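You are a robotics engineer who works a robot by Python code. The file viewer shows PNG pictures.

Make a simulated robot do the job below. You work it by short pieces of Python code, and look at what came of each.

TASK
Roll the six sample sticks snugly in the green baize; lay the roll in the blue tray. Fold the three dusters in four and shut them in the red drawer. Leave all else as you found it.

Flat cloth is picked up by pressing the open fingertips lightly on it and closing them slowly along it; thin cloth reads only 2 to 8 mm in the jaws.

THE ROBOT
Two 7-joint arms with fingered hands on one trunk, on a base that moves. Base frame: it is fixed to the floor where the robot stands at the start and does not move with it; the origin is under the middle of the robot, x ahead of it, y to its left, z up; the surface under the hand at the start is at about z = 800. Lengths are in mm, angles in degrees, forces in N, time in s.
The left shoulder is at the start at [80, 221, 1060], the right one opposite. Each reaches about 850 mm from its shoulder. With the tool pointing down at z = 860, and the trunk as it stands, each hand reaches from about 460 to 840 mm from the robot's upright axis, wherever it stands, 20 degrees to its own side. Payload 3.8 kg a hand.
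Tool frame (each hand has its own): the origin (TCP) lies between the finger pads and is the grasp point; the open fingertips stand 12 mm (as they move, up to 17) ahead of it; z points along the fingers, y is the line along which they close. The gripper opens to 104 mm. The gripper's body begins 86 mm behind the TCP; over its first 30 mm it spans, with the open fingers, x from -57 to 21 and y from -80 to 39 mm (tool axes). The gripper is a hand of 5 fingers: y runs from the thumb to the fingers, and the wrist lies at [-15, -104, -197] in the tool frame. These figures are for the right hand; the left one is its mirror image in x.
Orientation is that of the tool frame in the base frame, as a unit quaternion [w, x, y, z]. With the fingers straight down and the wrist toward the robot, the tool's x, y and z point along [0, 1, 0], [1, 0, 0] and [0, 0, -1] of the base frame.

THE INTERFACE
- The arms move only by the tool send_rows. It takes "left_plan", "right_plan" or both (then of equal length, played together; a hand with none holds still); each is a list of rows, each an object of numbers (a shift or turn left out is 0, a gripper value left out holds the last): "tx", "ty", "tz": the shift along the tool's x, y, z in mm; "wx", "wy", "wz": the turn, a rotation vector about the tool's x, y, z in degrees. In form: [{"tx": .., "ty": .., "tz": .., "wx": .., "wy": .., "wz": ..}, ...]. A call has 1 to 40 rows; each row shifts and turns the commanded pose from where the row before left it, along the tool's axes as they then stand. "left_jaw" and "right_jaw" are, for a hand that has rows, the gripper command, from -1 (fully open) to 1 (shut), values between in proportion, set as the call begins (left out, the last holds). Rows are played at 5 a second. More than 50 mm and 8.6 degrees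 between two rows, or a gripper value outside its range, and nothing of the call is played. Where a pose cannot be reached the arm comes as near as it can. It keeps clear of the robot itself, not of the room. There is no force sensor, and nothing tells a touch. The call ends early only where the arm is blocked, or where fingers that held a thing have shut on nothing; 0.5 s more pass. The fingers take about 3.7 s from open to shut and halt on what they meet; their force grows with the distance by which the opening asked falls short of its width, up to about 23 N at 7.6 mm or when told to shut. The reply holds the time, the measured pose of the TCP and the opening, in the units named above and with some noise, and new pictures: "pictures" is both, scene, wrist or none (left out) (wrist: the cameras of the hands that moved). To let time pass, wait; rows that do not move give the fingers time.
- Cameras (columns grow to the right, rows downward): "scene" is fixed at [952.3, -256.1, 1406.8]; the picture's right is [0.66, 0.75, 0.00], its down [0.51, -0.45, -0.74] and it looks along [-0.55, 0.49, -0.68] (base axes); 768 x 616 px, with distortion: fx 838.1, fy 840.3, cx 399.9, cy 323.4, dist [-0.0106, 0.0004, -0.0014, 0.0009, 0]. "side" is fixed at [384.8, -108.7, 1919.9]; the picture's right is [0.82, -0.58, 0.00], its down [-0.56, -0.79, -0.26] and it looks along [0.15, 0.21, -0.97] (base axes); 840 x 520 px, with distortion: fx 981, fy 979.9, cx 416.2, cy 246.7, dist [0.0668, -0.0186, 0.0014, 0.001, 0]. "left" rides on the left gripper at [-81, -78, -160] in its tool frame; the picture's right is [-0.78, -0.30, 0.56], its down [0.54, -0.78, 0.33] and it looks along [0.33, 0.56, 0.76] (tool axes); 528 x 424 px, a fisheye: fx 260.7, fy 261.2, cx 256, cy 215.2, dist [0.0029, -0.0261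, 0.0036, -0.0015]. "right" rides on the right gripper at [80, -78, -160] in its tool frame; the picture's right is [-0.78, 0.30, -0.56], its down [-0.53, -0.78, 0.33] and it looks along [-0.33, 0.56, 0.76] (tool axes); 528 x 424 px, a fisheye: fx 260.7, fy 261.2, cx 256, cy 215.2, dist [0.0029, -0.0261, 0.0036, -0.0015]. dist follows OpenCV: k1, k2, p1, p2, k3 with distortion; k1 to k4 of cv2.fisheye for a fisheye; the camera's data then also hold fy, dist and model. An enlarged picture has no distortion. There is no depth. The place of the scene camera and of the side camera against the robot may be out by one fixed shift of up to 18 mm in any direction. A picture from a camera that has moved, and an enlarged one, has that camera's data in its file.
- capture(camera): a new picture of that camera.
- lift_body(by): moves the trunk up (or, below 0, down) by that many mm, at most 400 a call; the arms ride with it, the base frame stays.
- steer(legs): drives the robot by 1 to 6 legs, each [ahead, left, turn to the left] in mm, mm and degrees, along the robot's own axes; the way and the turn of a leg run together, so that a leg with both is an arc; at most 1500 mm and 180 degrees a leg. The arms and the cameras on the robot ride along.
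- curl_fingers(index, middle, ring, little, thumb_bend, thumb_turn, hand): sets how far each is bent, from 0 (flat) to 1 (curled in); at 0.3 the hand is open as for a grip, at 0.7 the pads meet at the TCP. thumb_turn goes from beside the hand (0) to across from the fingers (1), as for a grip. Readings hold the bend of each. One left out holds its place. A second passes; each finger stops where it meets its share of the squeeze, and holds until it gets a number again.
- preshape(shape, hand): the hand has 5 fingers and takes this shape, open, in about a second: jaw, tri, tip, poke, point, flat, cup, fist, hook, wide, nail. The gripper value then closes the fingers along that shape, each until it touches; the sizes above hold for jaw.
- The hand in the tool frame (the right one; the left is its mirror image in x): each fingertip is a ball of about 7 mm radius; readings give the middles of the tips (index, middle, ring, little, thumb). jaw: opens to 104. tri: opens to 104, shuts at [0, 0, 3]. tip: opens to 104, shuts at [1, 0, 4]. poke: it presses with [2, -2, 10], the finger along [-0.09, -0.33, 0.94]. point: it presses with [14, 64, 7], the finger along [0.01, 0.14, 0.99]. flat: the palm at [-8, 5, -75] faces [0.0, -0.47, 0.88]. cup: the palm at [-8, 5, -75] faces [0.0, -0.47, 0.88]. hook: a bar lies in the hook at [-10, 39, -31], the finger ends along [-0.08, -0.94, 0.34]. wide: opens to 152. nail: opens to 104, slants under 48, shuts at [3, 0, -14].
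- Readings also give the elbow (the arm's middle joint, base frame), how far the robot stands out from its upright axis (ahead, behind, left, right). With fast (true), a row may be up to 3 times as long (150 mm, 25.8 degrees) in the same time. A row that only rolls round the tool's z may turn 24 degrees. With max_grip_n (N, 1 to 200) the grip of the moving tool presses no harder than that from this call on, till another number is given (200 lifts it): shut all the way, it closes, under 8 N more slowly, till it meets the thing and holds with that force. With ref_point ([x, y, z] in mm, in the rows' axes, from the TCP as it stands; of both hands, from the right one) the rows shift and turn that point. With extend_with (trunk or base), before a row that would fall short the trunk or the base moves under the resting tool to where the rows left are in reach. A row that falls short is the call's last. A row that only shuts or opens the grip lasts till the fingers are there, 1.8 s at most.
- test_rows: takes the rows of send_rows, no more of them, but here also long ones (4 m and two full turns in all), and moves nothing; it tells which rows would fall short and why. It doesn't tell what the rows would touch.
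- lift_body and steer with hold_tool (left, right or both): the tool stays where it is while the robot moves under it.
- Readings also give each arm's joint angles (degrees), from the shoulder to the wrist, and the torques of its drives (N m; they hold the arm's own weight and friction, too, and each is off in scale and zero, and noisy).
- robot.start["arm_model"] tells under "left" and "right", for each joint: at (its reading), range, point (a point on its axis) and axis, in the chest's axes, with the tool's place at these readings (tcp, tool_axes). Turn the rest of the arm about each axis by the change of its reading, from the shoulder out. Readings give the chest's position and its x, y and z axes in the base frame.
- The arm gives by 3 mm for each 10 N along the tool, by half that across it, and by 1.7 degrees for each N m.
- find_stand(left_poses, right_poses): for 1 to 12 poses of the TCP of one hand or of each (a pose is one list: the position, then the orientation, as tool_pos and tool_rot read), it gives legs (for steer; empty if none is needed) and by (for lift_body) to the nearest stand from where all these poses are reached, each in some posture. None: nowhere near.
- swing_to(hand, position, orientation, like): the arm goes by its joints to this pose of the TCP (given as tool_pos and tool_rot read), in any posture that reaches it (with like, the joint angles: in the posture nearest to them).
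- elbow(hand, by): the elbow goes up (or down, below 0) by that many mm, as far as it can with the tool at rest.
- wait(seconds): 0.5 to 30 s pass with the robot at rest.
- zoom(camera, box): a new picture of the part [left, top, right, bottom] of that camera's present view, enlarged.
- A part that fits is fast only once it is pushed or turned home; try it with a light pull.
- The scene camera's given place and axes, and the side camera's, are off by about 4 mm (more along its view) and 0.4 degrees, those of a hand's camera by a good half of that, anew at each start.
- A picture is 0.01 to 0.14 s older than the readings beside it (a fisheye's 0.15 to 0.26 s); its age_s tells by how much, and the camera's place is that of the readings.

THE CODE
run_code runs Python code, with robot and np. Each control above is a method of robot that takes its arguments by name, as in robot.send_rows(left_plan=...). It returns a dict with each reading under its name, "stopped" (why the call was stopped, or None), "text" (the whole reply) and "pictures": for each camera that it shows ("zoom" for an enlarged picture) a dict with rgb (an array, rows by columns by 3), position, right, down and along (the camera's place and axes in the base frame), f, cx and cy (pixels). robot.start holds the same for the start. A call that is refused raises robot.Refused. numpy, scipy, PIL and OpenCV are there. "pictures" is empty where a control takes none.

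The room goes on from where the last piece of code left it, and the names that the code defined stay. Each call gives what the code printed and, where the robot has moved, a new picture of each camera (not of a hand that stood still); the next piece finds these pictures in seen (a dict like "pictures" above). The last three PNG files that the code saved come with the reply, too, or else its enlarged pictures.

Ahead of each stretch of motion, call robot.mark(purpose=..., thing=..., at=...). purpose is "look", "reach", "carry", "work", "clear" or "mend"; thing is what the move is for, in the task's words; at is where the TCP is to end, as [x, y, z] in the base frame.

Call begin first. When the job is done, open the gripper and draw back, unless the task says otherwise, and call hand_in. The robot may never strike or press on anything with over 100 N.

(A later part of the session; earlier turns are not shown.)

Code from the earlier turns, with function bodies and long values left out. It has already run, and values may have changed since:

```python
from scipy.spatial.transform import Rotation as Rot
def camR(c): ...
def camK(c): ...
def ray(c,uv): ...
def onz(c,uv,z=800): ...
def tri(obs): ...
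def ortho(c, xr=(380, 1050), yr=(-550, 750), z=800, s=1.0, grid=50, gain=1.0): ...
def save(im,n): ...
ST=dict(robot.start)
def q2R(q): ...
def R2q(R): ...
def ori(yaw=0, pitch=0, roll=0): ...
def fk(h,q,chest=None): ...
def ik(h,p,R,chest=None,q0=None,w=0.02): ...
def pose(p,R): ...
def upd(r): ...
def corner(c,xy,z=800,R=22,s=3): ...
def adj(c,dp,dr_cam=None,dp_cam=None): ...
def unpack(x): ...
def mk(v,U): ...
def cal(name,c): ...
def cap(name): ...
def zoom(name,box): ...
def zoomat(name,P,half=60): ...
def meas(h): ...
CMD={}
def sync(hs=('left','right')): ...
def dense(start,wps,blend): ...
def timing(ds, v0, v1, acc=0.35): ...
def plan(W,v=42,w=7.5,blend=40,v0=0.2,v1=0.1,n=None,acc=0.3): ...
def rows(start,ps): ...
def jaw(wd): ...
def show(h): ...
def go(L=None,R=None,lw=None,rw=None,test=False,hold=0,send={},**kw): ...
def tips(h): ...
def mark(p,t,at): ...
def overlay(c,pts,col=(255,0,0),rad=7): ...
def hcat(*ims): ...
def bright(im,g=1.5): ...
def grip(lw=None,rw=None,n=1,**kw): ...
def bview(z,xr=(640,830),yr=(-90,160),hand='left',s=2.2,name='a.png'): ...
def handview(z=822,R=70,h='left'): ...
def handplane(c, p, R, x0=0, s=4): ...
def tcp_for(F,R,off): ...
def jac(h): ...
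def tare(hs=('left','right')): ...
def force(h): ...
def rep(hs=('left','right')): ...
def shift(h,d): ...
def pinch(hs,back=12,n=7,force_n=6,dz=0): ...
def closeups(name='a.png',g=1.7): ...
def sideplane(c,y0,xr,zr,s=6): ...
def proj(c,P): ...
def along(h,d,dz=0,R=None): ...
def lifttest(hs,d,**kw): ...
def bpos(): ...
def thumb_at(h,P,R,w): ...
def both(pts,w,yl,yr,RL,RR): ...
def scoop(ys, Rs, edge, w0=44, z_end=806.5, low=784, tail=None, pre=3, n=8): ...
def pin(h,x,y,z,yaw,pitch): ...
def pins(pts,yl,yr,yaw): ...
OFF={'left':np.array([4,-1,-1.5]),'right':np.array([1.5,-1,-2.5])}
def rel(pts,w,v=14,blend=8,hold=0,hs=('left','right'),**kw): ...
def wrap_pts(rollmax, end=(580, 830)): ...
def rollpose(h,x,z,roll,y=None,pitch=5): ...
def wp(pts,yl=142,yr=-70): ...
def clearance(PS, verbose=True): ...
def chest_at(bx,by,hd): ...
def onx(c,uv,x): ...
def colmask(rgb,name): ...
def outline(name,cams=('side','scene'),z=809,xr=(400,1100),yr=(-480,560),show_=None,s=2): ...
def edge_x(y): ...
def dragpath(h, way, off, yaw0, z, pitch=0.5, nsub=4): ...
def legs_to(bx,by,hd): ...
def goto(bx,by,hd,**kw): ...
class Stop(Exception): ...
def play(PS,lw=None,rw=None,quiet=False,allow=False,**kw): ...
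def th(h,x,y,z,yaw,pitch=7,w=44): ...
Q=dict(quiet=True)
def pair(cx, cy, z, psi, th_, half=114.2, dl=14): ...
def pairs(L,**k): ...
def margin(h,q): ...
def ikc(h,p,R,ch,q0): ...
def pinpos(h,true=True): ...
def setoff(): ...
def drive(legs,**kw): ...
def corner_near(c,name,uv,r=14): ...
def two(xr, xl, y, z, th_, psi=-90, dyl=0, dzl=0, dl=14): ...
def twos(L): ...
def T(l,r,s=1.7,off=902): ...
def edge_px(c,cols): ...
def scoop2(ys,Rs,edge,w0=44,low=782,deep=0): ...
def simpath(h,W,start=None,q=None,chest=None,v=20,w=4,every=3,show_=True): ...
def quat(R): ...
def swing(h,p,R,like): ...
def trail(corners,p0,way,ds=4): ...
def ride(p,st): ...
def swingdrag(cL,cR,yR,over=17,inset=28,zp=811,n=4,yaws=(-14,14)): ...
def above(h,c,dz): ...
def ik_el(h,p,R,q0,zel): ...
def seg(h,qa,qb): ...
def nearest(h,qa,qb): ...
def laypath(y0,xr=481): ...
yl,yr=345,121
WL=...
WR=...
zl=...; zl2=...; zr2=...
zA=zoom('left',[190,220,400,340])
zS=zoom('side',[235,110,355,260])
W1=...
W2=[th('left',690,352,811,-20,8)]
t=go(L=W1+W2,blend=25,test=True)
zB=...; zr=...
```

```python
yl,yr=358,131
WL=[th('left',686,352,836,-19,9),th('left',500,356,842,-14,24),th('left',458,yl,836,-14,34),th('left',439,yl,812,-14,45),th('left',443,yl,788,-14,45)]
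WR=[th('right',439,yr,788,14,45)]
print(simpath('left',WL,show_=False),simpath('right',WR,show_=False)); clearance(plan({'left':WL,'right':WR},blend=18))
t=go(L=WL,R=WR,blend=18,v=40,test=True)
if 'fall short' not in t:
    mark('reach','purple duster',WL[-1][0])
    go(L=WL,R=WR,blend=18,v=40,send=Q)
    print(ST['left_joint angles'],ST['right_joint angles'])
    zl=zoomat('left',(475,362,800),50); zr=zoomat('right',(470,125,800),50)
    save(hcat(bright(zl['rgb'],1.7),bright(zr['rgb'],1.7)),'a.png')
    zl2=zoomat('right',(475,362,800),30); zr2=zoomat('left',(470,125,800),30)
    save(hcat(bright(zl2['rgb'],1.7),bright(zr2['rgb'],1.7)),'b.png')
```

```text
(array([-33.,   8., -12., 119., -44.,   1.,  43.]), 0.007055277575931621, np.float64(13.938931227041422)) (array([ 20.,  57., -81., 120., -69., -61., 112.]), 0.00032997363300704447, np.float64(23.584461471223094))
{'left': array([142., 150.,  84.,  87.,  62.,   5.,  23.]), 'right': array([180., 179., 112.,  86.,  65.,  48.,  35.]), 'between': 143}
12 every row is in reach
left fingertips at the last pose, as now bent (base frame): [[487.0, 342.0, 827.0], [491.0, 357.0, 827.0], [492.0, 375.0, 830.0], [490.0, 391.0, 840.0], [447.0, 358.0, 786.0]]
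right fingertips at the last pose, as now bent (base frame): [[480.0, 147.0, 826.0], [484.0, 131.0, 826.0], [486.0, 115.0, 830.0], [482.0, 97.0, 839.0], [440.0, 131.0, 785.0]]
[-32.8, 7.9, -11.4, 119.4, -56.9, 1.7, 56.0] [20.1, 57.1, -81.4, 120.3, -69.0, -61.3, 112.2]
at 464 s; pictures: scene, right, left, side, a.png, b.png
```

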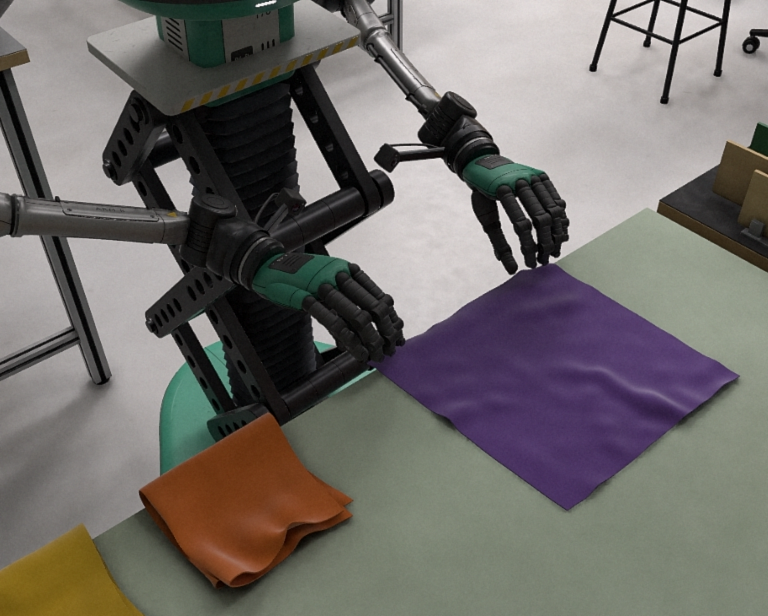

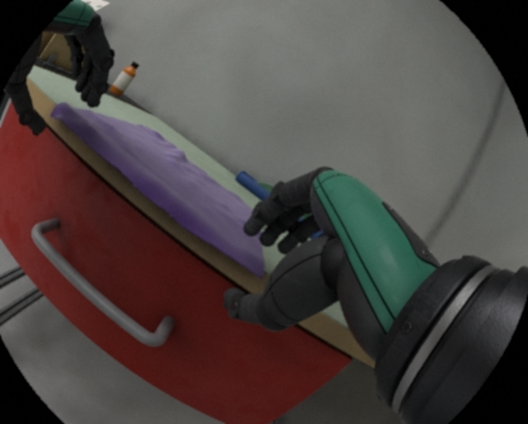

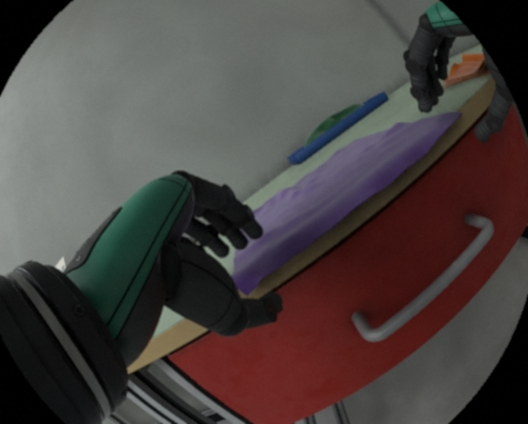

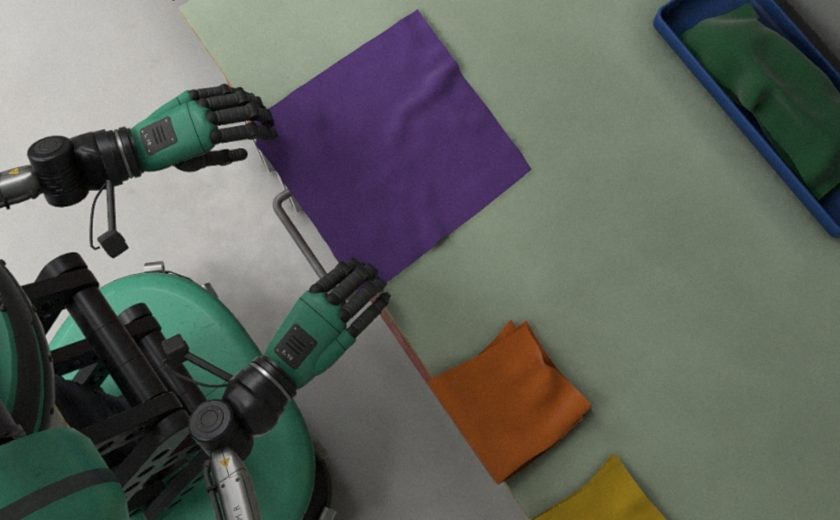

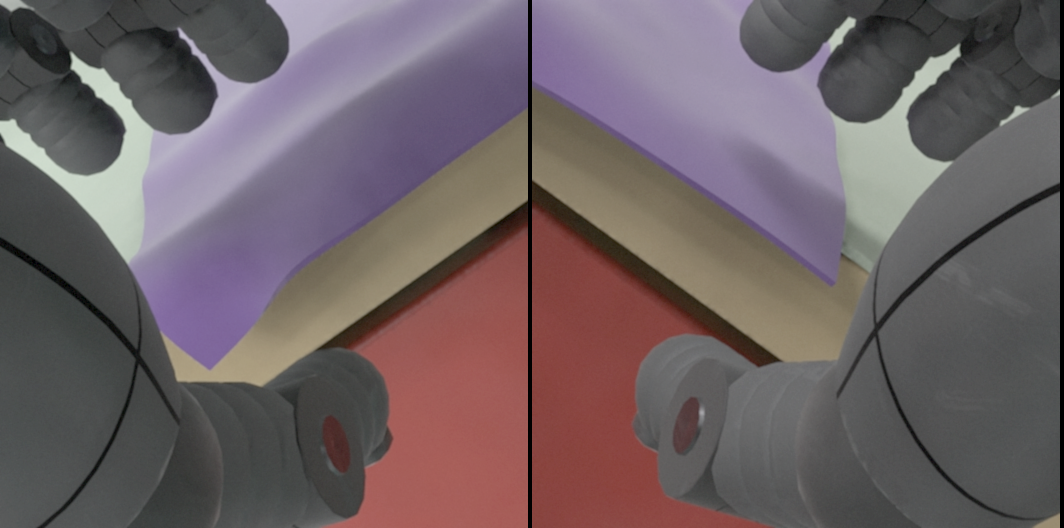

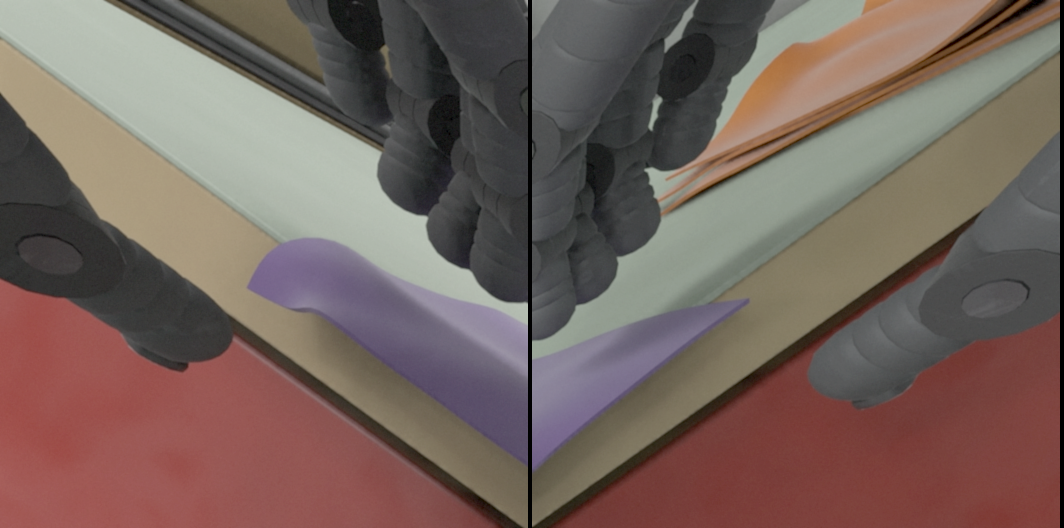

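```python
np.set_printoptions(precision=1,suppress=True)
print('C tip',tri([(zl,(210,370)),(zl2,(248,287))]))
print('C hem',tri([(zl,(295,272)),(zl2,(312,310))]))
print('B',tri([(zr,(836-532,286)),(zr2,(749-532,299))]))
print('edge R',onz(zr,(870-532,268),804.5), 'edge L (right cam)',onz(zl2,(278,241),804.5),onz(zl2,(0,38),804.5))
print(tips('left')[4],tips('right')[4],OFF)
```

```text
C tip (array([478.5, 382.4, 789.6]), [1.9, 1.9])
C hem (array([469.5, 359.1, 797.8]), [1.4, 1.4])
B (array([476.6, 114.6, 796.9]), [0.1, 0.1])
edge R [471.9 113.5 804.5] edge L (right cam) [479.6 381.4 804.5] [481.  452.1 804.5]
[446.7 358.4 786.8] [439.7 130.1 785. ] {'left': array([ 4. , -0.9, -1.5]), 'right': array([ 1.5, -1. , -2.5])}
at 464 s; pictures: none, as the robot has not moved
```

```python
np.set_printoptions(precision=0,suppress=True)
def scoop3(ys,Rs,edge,paths,w0=44):
    PS={}
    for h in ys:
        dx,z=paths[h][0]; a=thumb_at(h,(edge[h]+dx,ys[h],z),Rs[h],w0); p0=CMD[h][0]; n=3
        mid=np.array([p0[0]+0.45*(a[0][0]-p0[0]),(p0[1]+a[0][1])/2,a[0][2]+0.1*(p0[2]-a[0][2])])
        PS[h]=[(mid,Rs[h]),(mid+0.65*(a[0]-mid),Rs[h]),(a[0],Rs[h])]
    play(PS,quiet=True)
    for h in ys:
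        PS[h]=[thumb_at(h,(edge[h]+dx,ys[h],z),Rs[h],max(0,w0-28*(0.2*(i+1)+0.15))) for i,(dx,z) in enumerate(paths[h][1:])]
        PS[h]+=[PS[h][-1]]*2
    return play(PS,0 if 'left' in ys else None,0 if 'right' in ys else None,quiet=True,max_grip_n=25)
P_L=[(-10.5,774),(-10.5,781),(-11.5,788),(-12.5,794),(-13,799),(-12.5,803),(-12,805.5),(-11.5,806.5),(-11,806.5)]
P_R=[(-13,780),(-12.5,786),(-11.5,793),(-10.5,799),(-9,804),(-7,808),(-5,811),(-4,812),(-3,812.5)]
ys={'left':359,'right':131}; Rs={'left':ori(-14,45),'right':ori(14,45)}
mark('reach','purple duster',(478,245,812))
r=scoop3(ys,Rs,{'left':482.7,'right':478.3},{'left':P_L,'right':P_R})
print(ST['left_width'],ST['right_width'],ST['left_joint angles'],ST['right_joint angles'])
closeups('a.png')
save(ortho(cap('side'),xr=(420,760),yr=(60,420),z=809,s=2.4,gain=1.3,grid=20),'c.png')
```

```text
0.0 0.0 [-29.7, 11.4, -12.5, 118.8, -54.5, -1.3, 56.9] [21.6, 57.5, -79.0, 120.3, -66.0, -58.6, 111.3]
at 470 s; pictures: scene, right, left, side, a.png, c.png
```

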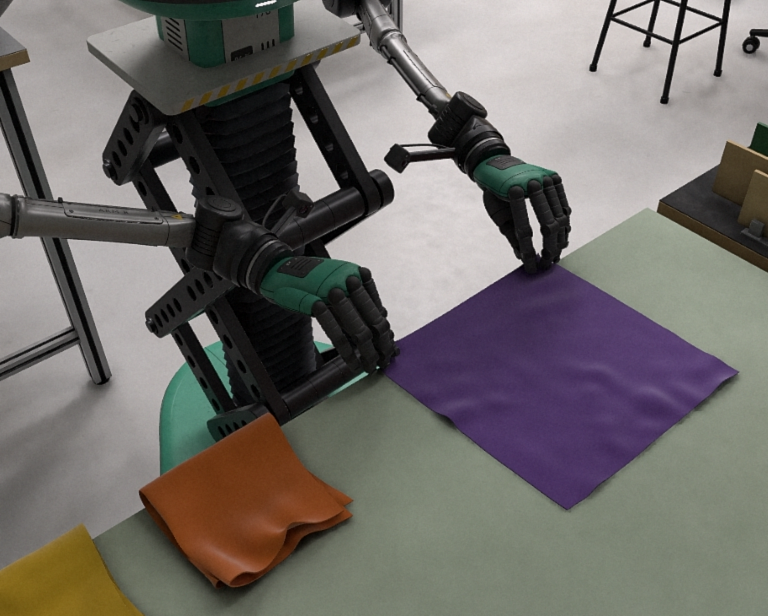

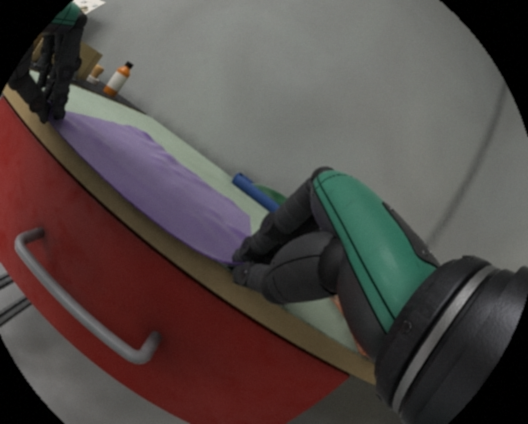

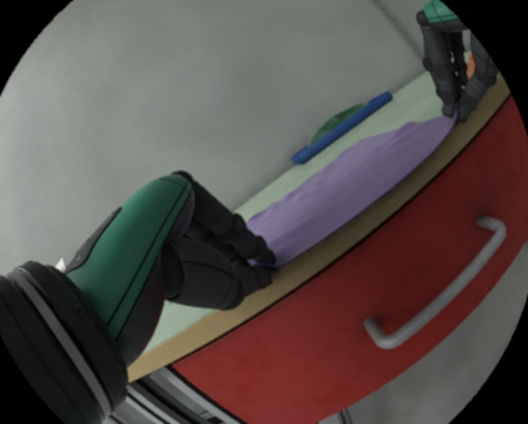

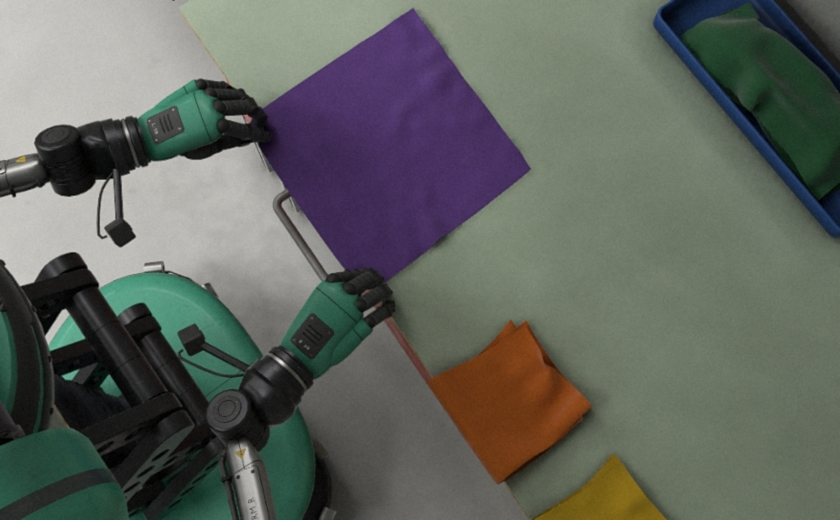

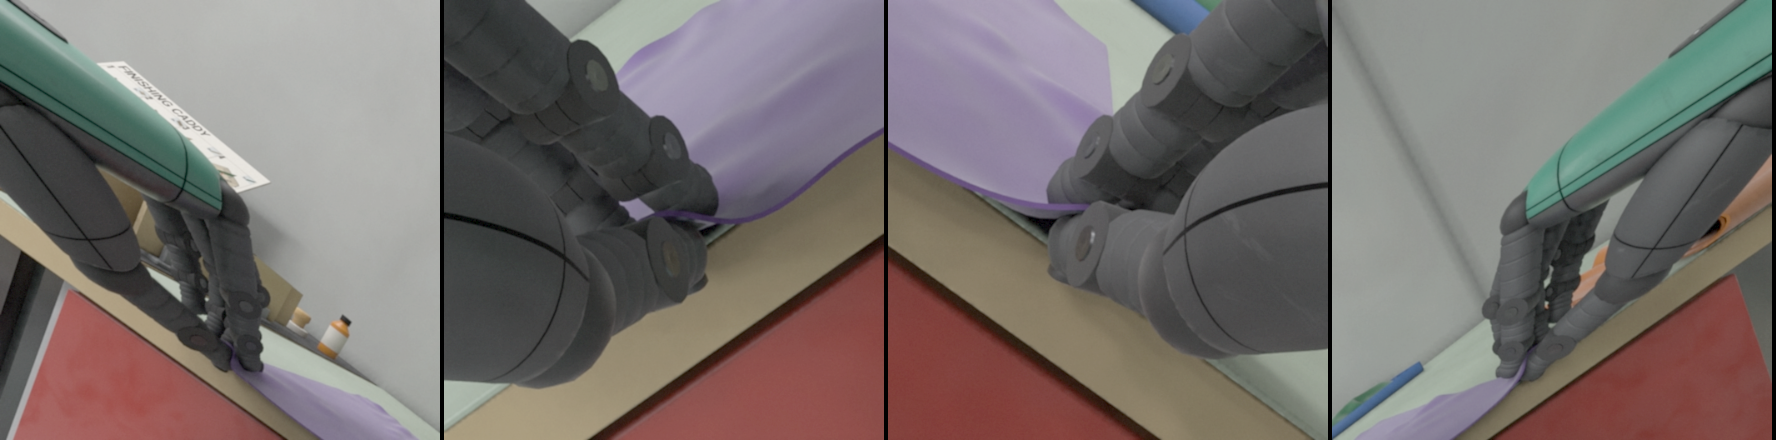

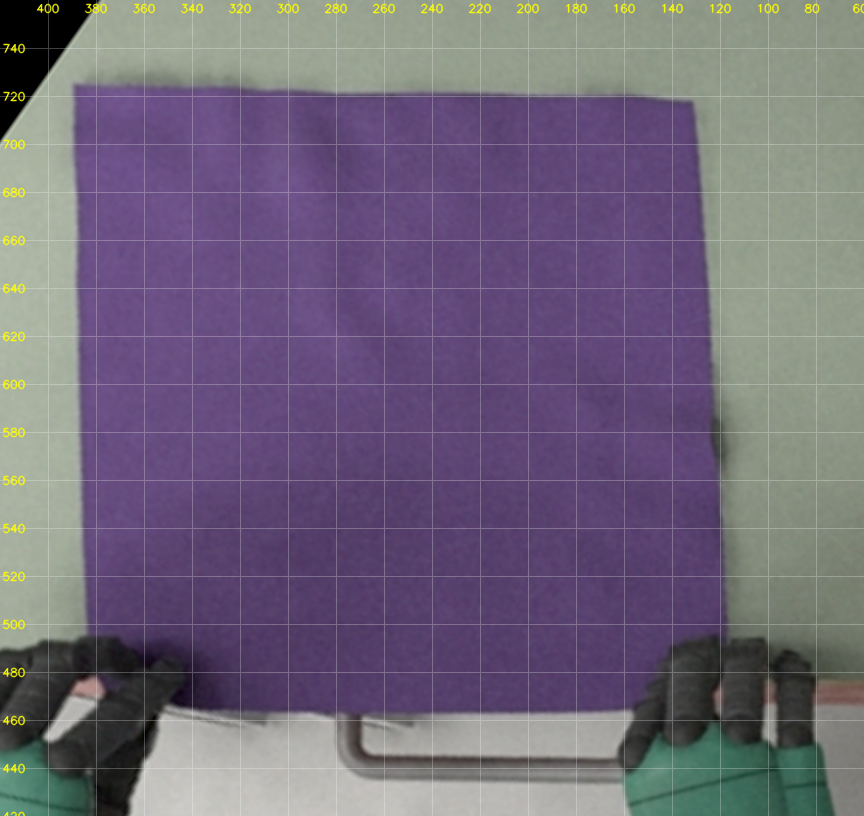

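```python
cc=cap('scene'); print('stool foot',onz(cc,(665,100),0),onz(cc,(594,68),0),'table legs',onz(cc,(262,105),0),onz(cc,(395,56),0),onz(cc,(100,380),0))
pl,pr=pinpos('left'),pinpos('right'); print(pl,pr); half=np.linalg.norm(pl-pr)/2; print(half)
S2=(175,500,-55)
WL,WR=pairs([(478,245,836,-1,-2),(510,272,935,-9,-12),(582,403,1082,-33.8,-12)],half=half)
print(simpath('left',WL,show_=False),simpath('right',WR,show_=False)); clearance(plan({'left':WL,'right':WR}))
print(ride(WL[-1][0],S2),ride(WR[-1][0],S2))
t=go(L=WL,R=WR,v=30,test=True)
```

```text
stool foot [-480. 2244.    0.] [-806. 2252.    0.] table legs [-1385.  1147.     0.] [-1373.  1754.     0.] [-532.  108.    0.]
[477. 359. 812.] [481. 134. 817.]
112.60778646420358
(array([ 47.,  63., -31.,  94., 115., -47., -42.]), 0.030339284731899046, np.float64(10.163495727627065)) (array([  40.,  -11.,  -60.,  111.,  -49., -113.,   53.]), 0.006004428023652838, np.float64(2.000000000000014))
{'left': array([166., 165.,  94., 104.,  83.,  20.,  52.]), 'right': array([169., 170.,  97., 106.,  85.,  31.,  54.]), 'between': 147}
[ 710.  171. 1083.] [ 483.  172. 1082.]
15 every row is in reach
left fingertips at the last pose, as now bent (base frame): [[645.0, 490.0, 1081.0], [660.0, 504.0, 1079.0], [669.0, 516.0, 1081.0], [677.0, 531.0, 1092.0], [645.0, 502.0, 1076.0]]
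right fingertips at the last pose, as now bent (base frame): [[524.0, 315.0, 1080.0], [518.0, 299.0, 1077.0], [509.0, 285.0, 1080.0], [500.0, 271.0, 1091.0], [514.0, 313.0, 1073.0]]
at 470 s; pictures: scene, side
```

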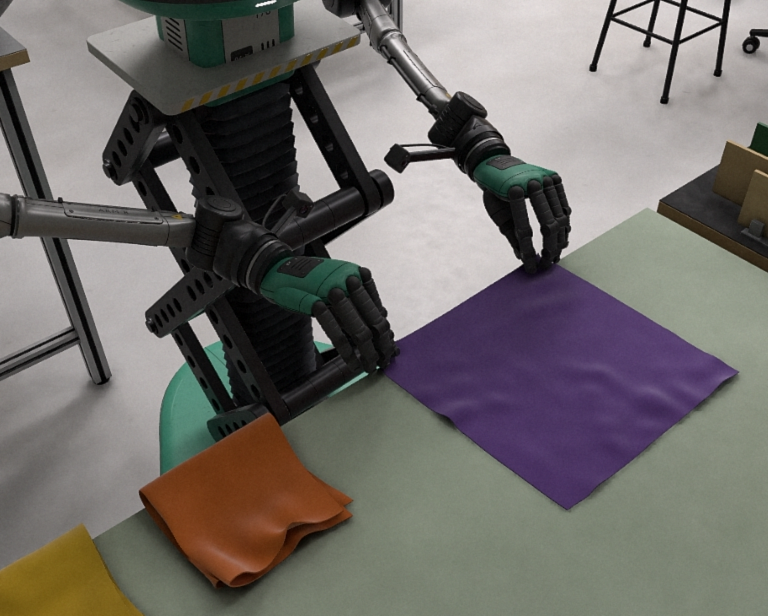

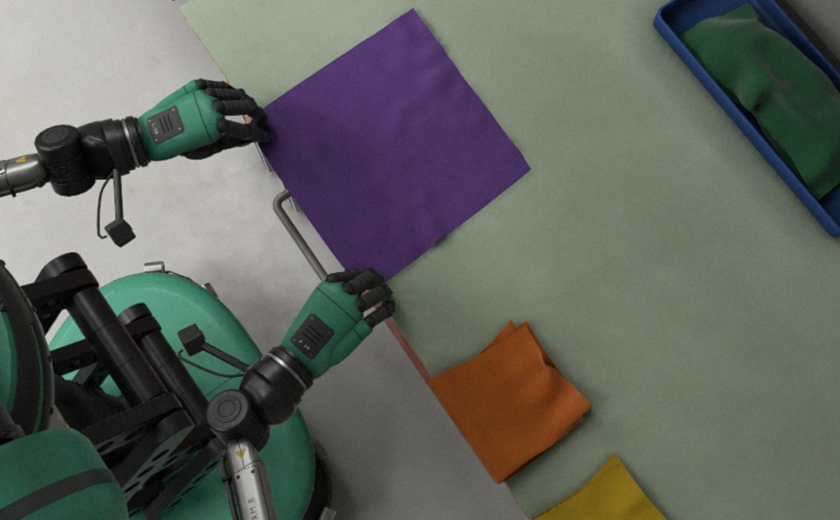

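```python
def unride(pose,st):
    b=ST['robot x, y, heading']; Rz=Rot.from_euler('z',b[2]-st[2],degrees=True)
    return (np.array([b[0],b[1],0])+Rz.apply(pose[0]-[st[0],st[1],0]),Rz*pose[1])
def laypath(y0,xr=482):
    xl=xr+2*half
    return [((xr,xl,y0,1064,-14),{}),((xr,xl,y0-39,1054,-14),{}),((xr,xl,y0-79,1026,-18),{}),((xr,xl,y0-170,931,-28),{}),((xr,xl,y0-135,908,-22),{}),((xr,xl,y0-70,856,-12),{}),((xr,xl,y0-38,831,-8),{}),((xr,xl,y0+10,850,-8),{}),((xr,xl,y0+24,876,-8),{})]
for S_ in [(175,500,-55),(180,515,-55),(185,520,-57)]:
    LL,LR=twos(laypath(172)); LL=[unride(p,S_) for p in LL]; LR=[unride(p,S_) for p in LR]
    AL=WL[:2]+LL; AR=WR[:2]+LR
    print(S_,simpath('left',AL,show_=False),simpath('right',AR,show_=False))
    go(L=AL,R=AR,v=45,blend=15,test=True)
```

```text
(175, 500, -55) (array([ 19.,  49., -19.,  81., 124., -44., -79.]), 0.030126219928569953, np.float64(10.242699373978041)) (array([ 21.,  -3., -70.,  94., -61., -96.,  81.]), 0.004904121884271153, np.float64(2.000000000000014))
21 every row is in reach
left fingertips at the last pose, as now bent (base frame): [[624.0, 506.0, 875.0], [639.0, 520.0, 873.0], [648.0, 532.0, 875.0], [655.0, 547.0, 887.0], [624.0, 518.0, 870.0]]
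right fingertips at the last pose, as now bent (base frame): [[503.0, 329.0, 874.0], [498.0, 313.0, 872.0], [489.0, 299.0, 875.0], [479.0, 286.0, 885.0], [494.0, 327.0, 867.0]]
(180, 515, -55) (array([ 22.,  48., -21.,  81., 122., -44., -78.]), 0.02554634170012652, np.float64(10.256419755967869)) (array([ 22.,  -1., -70.,  96., -59., -96.,  81.]), 0.005875500871132488, np.float64(2.000000000000014))
21 every row is in reach
left fingertips at the last pose, as now bent (base frame): [[634.0, 494.0, 875.0], [649.0, 507.0, 873.0], [658.0, 520.0, 875.0], [665.0, 535.0, 886.0], [634.0, 505.0, 870.0]]
right fingertips at the last pose, as now bent (base frame): [[513.0, 317.0, 874.0], [508.0, 301.0, 872.0], [499.0, 287.0, 874.0], [488.0, 273.0, 885.0], [503.0, 314.0, 867.0]]
(185, 520, -57) (array([ 18.,  49., -18.,  83., 123., -42., -78.]), 0.025979132312231583, np.float64(10.255063955474384)) (array([ 24.,  -0., -71.,  96., -57., -96.,  81.]), 0.005992723971713542, np.float64(2.000000000000014))
21 every row is in reach
left fingertips at the last pose, as now bent (base frame): [[626.0, 506.0, 875.0], [641.0, 520.0, 873.0], [649.0, 533.0, 875.0], [656.0, 548.0, 886.0], [626.0, 517.0, 869.0]]
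right fingertips at the last pose, as now bent (base frame): [[511.0, 325.0, 874.0], [507.0, 309.0, 871.0], [498.0, 295.0, 874.0], [488.0, 281.0, 885.0], [502.0, 322.0, 866.0]]
at 470 s; pictures: scene, side
```

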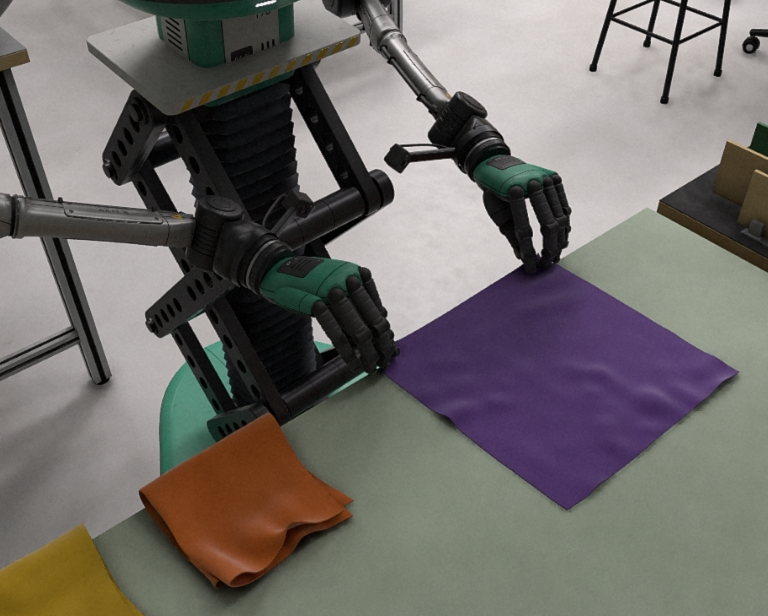

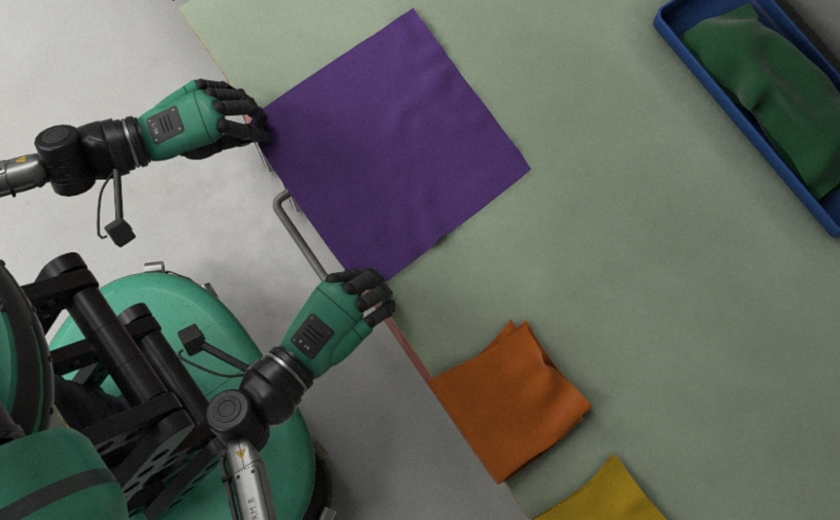

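```python
S2=(175,505,-55)
hl,hr=two(483,483+2*half,174,1082,-12); hl=unride(hl,S2); hr=unride(hr,S2)
WL,WR=pairs([(478,246,836,-1,-2),(510,272,935,-9,-12)],half=half); WL+=[hl]; WR+=[hr]
t=go(L=WL,R=WR,v=28,test=True)
if 'fall short' not in t:
    mark('carry','purple duster',hl[0])
    go(L=WL,R=WR,v=28,send=Q)
    print(ST['left_joint angles'],ST['right_joint angles'],ST['left_width'],ST['right_width'],ST['left_elbow'],ST['right_elbow'])
```

```text
16 every row is in reach
left fingertips at the last pose, as now bent (base frame): [[647.0, 492.0, 1081.0], [662.0, 506.0, 1079.0], [671.0, 518.0, 1081.0], [679.0, 533.0, 1092.0], [647.0, 504.0, 1076.0]]
right fingertips at the last pose, as now bent (base frame): [[526.0, 315.0, 1080.0], [521.0, 299.0, 1077.0], [512.0, 285.0, 1080.0], [502.0, 271.0, 1091.0], [516.0, 313.0, 1073.0]]
[54.4, 66.8, -40.9, 92.8, 121.0, -44.2, -44.8] [43.5, -9.7, -61.6, 110.6, -45.3, -115.1, 55.8] 0.0 0.0 [216.0, 723.2, 1132.8] [302.0, 97.0, 990.0]
at 474 s; pictures: scene, right, left, side
```

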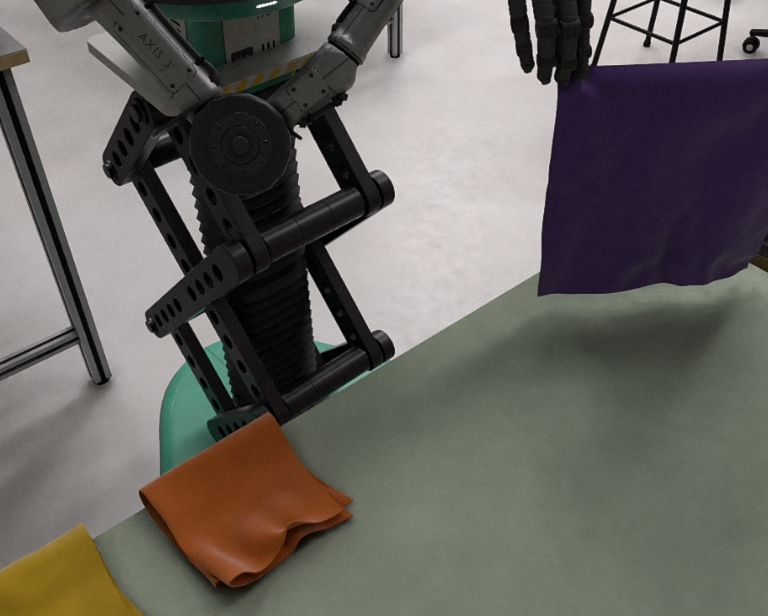

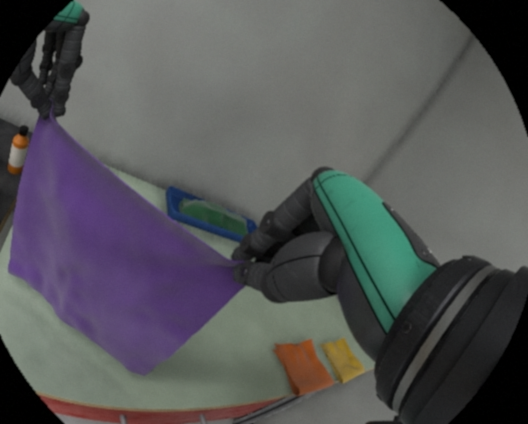

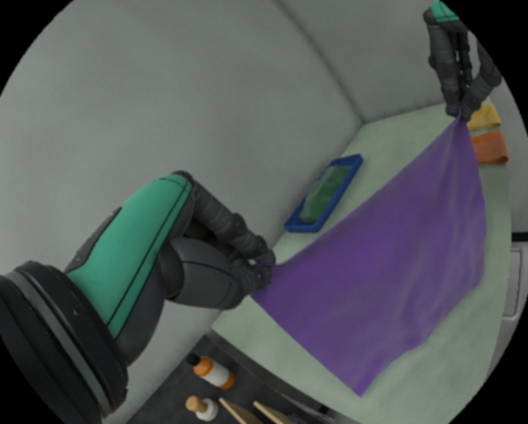

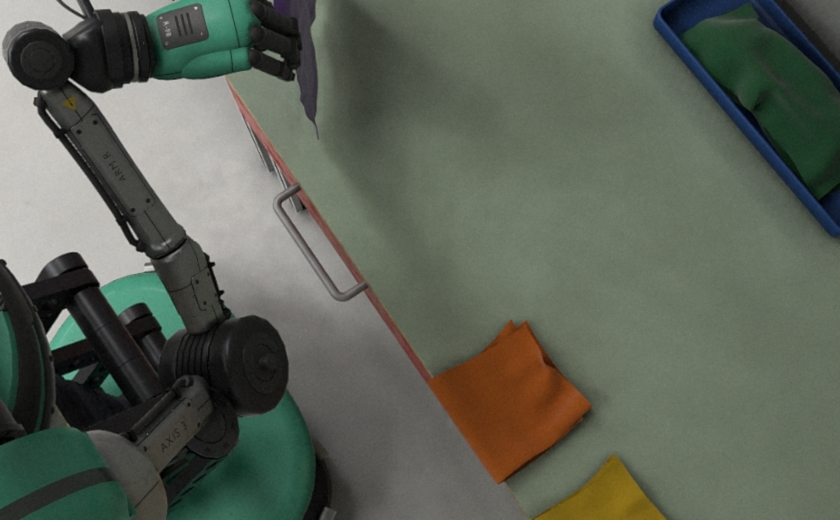

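```python
mark('carry','purple duster',ride(CMD['left'][0],S2))
r=goto(*S2); sync()
print(ST['robot x, y, heading'],pinpos('left'),pinpos('right'),ST['left_joint angles'],ST['right_joint angles'])
cc=cap('scene'); cs=cap('side')
save(ortho(cs,xr=(420,800),yr=(-60,320),z=830,s=2.2,gain=1.3,grid=20),'c.png')
LL,LR=twos(laypath(174)); go(L=LL,R=LR,v=45,blend=15,test=True)
```

```text
base [177.0, 507.5, -55.2] chest [173.3, 510.3, 1205.6] [620.0, 390.0, 550.0, 340.0] [('left', array([ 712.,  173., 1083.])), ('right', array([ 482.,  175., 1082.]))]
[177.0, 507.5, -55.2] [ 710.  175. 1082.] [ 483.  175. 1082.] [54.1, 67.0, -40.7, 93.1, 121.2, -43.8, -45.2] [43.5, -9.7, -61.6, 110.7, -45.3, -115.2, 55.7]
13 every row is in reach
left fingertips at the last pose, as now bent (base frame): [[701.0, 194.0, 876.0], [721.0, 190.0, 874.0], [736.0, 189.0, 876.0], [752.0, 192.0, 887.0], [712.0, 198.0, 873.0]]
right fingertips at the last pose, as now bent (base frame): [[490.0, 194.0, 875.0], [471.0, 194.0, 872.0], [455.0, 193.0, 875.0], [438.0, 193.0, 886.0], [482.0, 201.0, 870.0]]
at 478 s; pictures: scene, right, left, side, c.png
```

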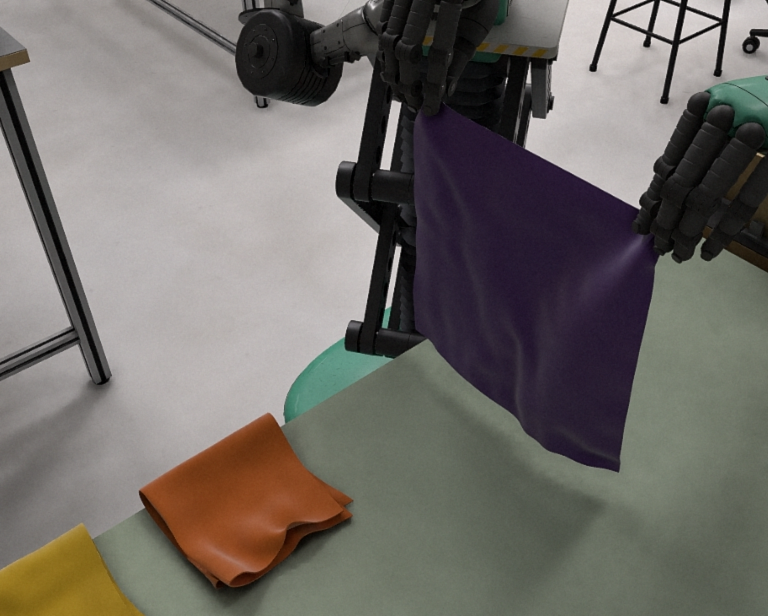

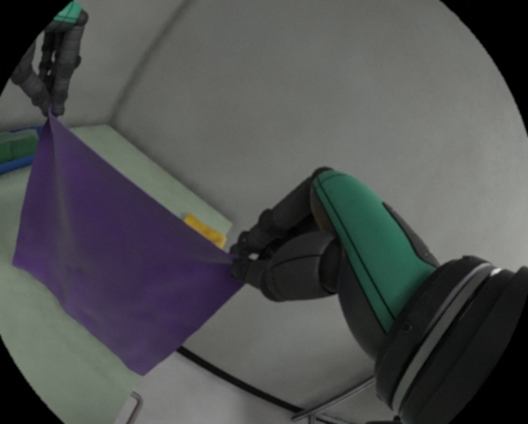

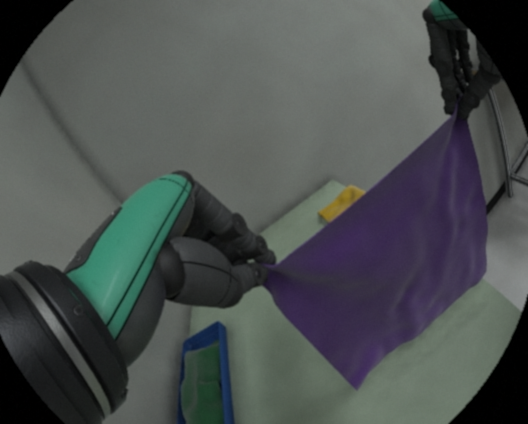

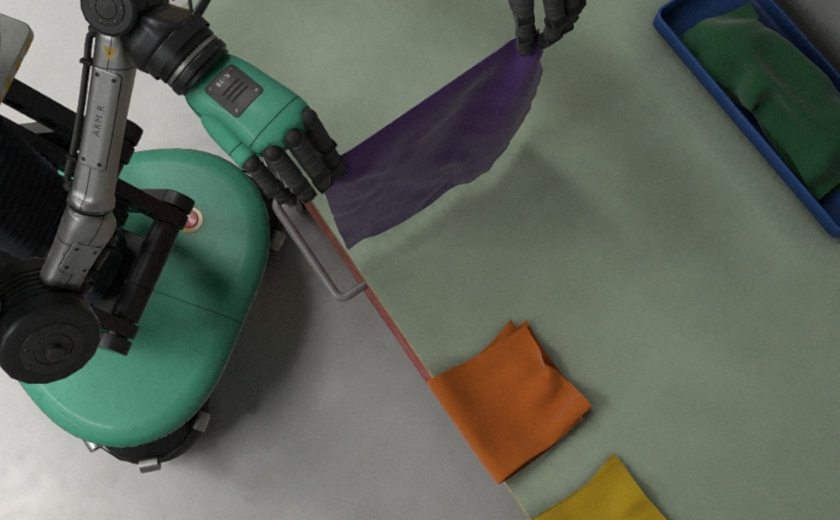

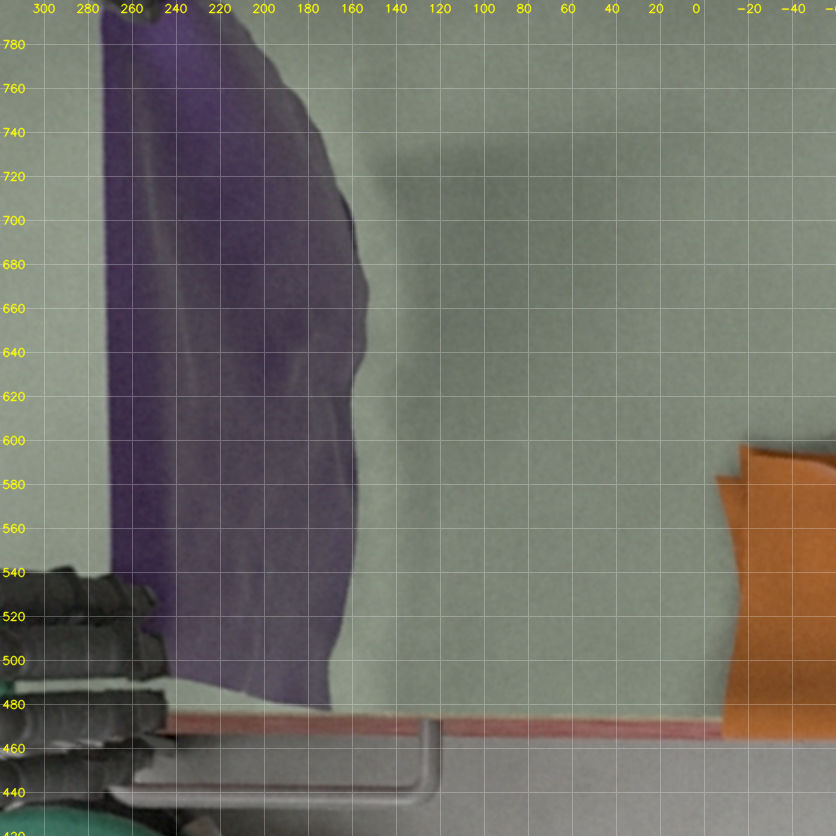

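```python
np.set_printoptions(precision=1,suppress=True)
cl=cap('left'); cr=cap('right')
print('near',tri([(cc,(416,331)),(cs,(349,249)),(cr,(142,376)),(cl,(486,275))]))
print('near',tri([(cc,(416,331)),(cs,(349,249))]))
print('far',tri([(cc,(619,471)),(cl,(359,390)),(cr,(13,263))]))
za=zoom('scene',[400,300,640,492]); save(bright(za['rgb'],1.6),'a.png')
closeups('b.png')
```

```text
near (array([481.6, 170. , 825.1]), [2.6, 1.0, 1.2, 2.5])
near (array([480.2, 169.3, 827.5]), [0.2, 0.2])
far (array([731.4, 180.6, 831.2]), [0.9, 1.2, 1.6])
at 479 s; pictures: a.png, b.png
```

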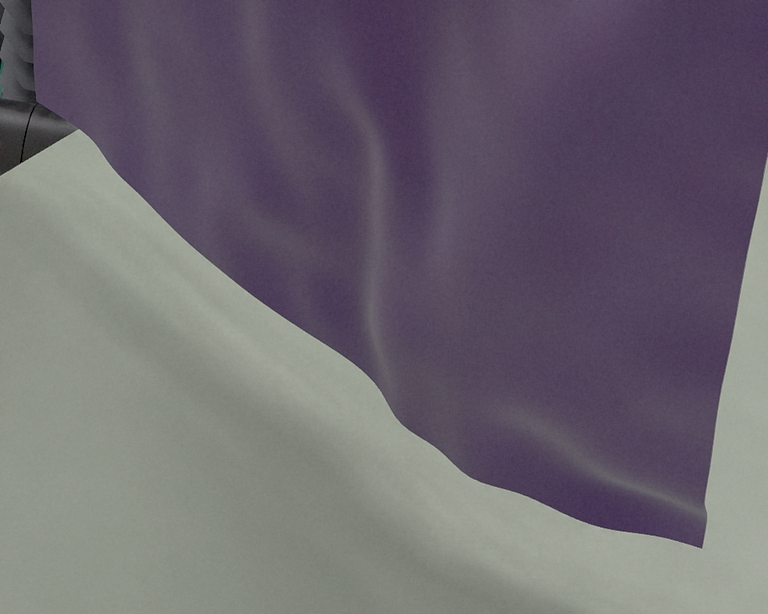

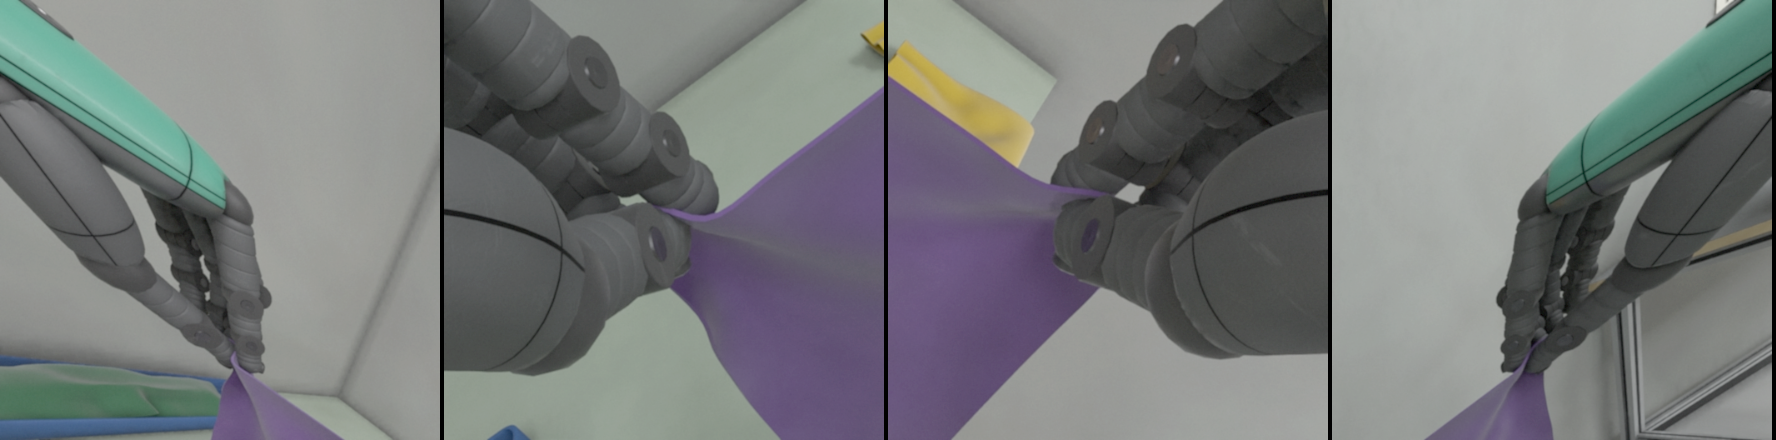

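```python
np.set_printoptions(precision=0,suppress=True)
y0=176; D=2*half+1
A=twos([((470,470+D,y0,1064,-13),{})])
B=twos([((470,470+D,y0-39,1053,-14),{}),((471,471+D,y0-79,1025,-18),{}),((473,473+D,y0-168,931,-28),{})])
t=go(L=A[0]+B[0],R=A[1]+B[1],v=20,blend=20,test=True)
if 'fall short' not in t:
    mark('work','purple duster',B[0][-1][0])
    go(L=A[0],R=A[1],v=10,hold=3,send=Q)
    go(L=B[0],R=B[1],v=20,blend=20,send=Q)
    print(pinpos('left'),pinpos('right'),ST['left_joint angles'],ST['right_joint angles'])
    save(ortho(cap('side'),xr=(420,800),yr=(-60,260),z=809,s=2.2,gain=1.3,grid=20),'c.png')
    save(hcat(ortho(cap('right'),xr=(420,780),yr=(-40,220),z=807,s=2.2,gain=1.5,grid=20),ortho(cap('left'),xr=(420,780),yr=(-40,220),z=807,s=2.2,gain=1.5,grid=20)),'b.png')
```

```text
15 every row is in reach
left fingertips at the last pose, as now bent (base frame): [[693.0, 4.0, 930.0], [712.0, 1.0, 928.0], [727.0, -1.0, 928.0], [744.0, -2.0, 940.0], [704.0, 8.0, 929.0]]
right fingertips at the last pose, as now bent (base frame): [[481.0, 3.0, 929.0], [462.0, 5.0, 926.0], [446.0, 2.0, 928.0], [429.0, -1.0, 939.0], [474.0, 12.0, 926.0]]
[698.   8. 931.] [473.   9. 931.] [72.5, 22.4, -54.7, 37.4, 102.2, -52.1, -52.0] [40.2, 9.8, -46.9, 97.7, -16.7, -89.2, 68.2]
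at 485 s; pictures: scene, right, left, side, c.png, b.png
```

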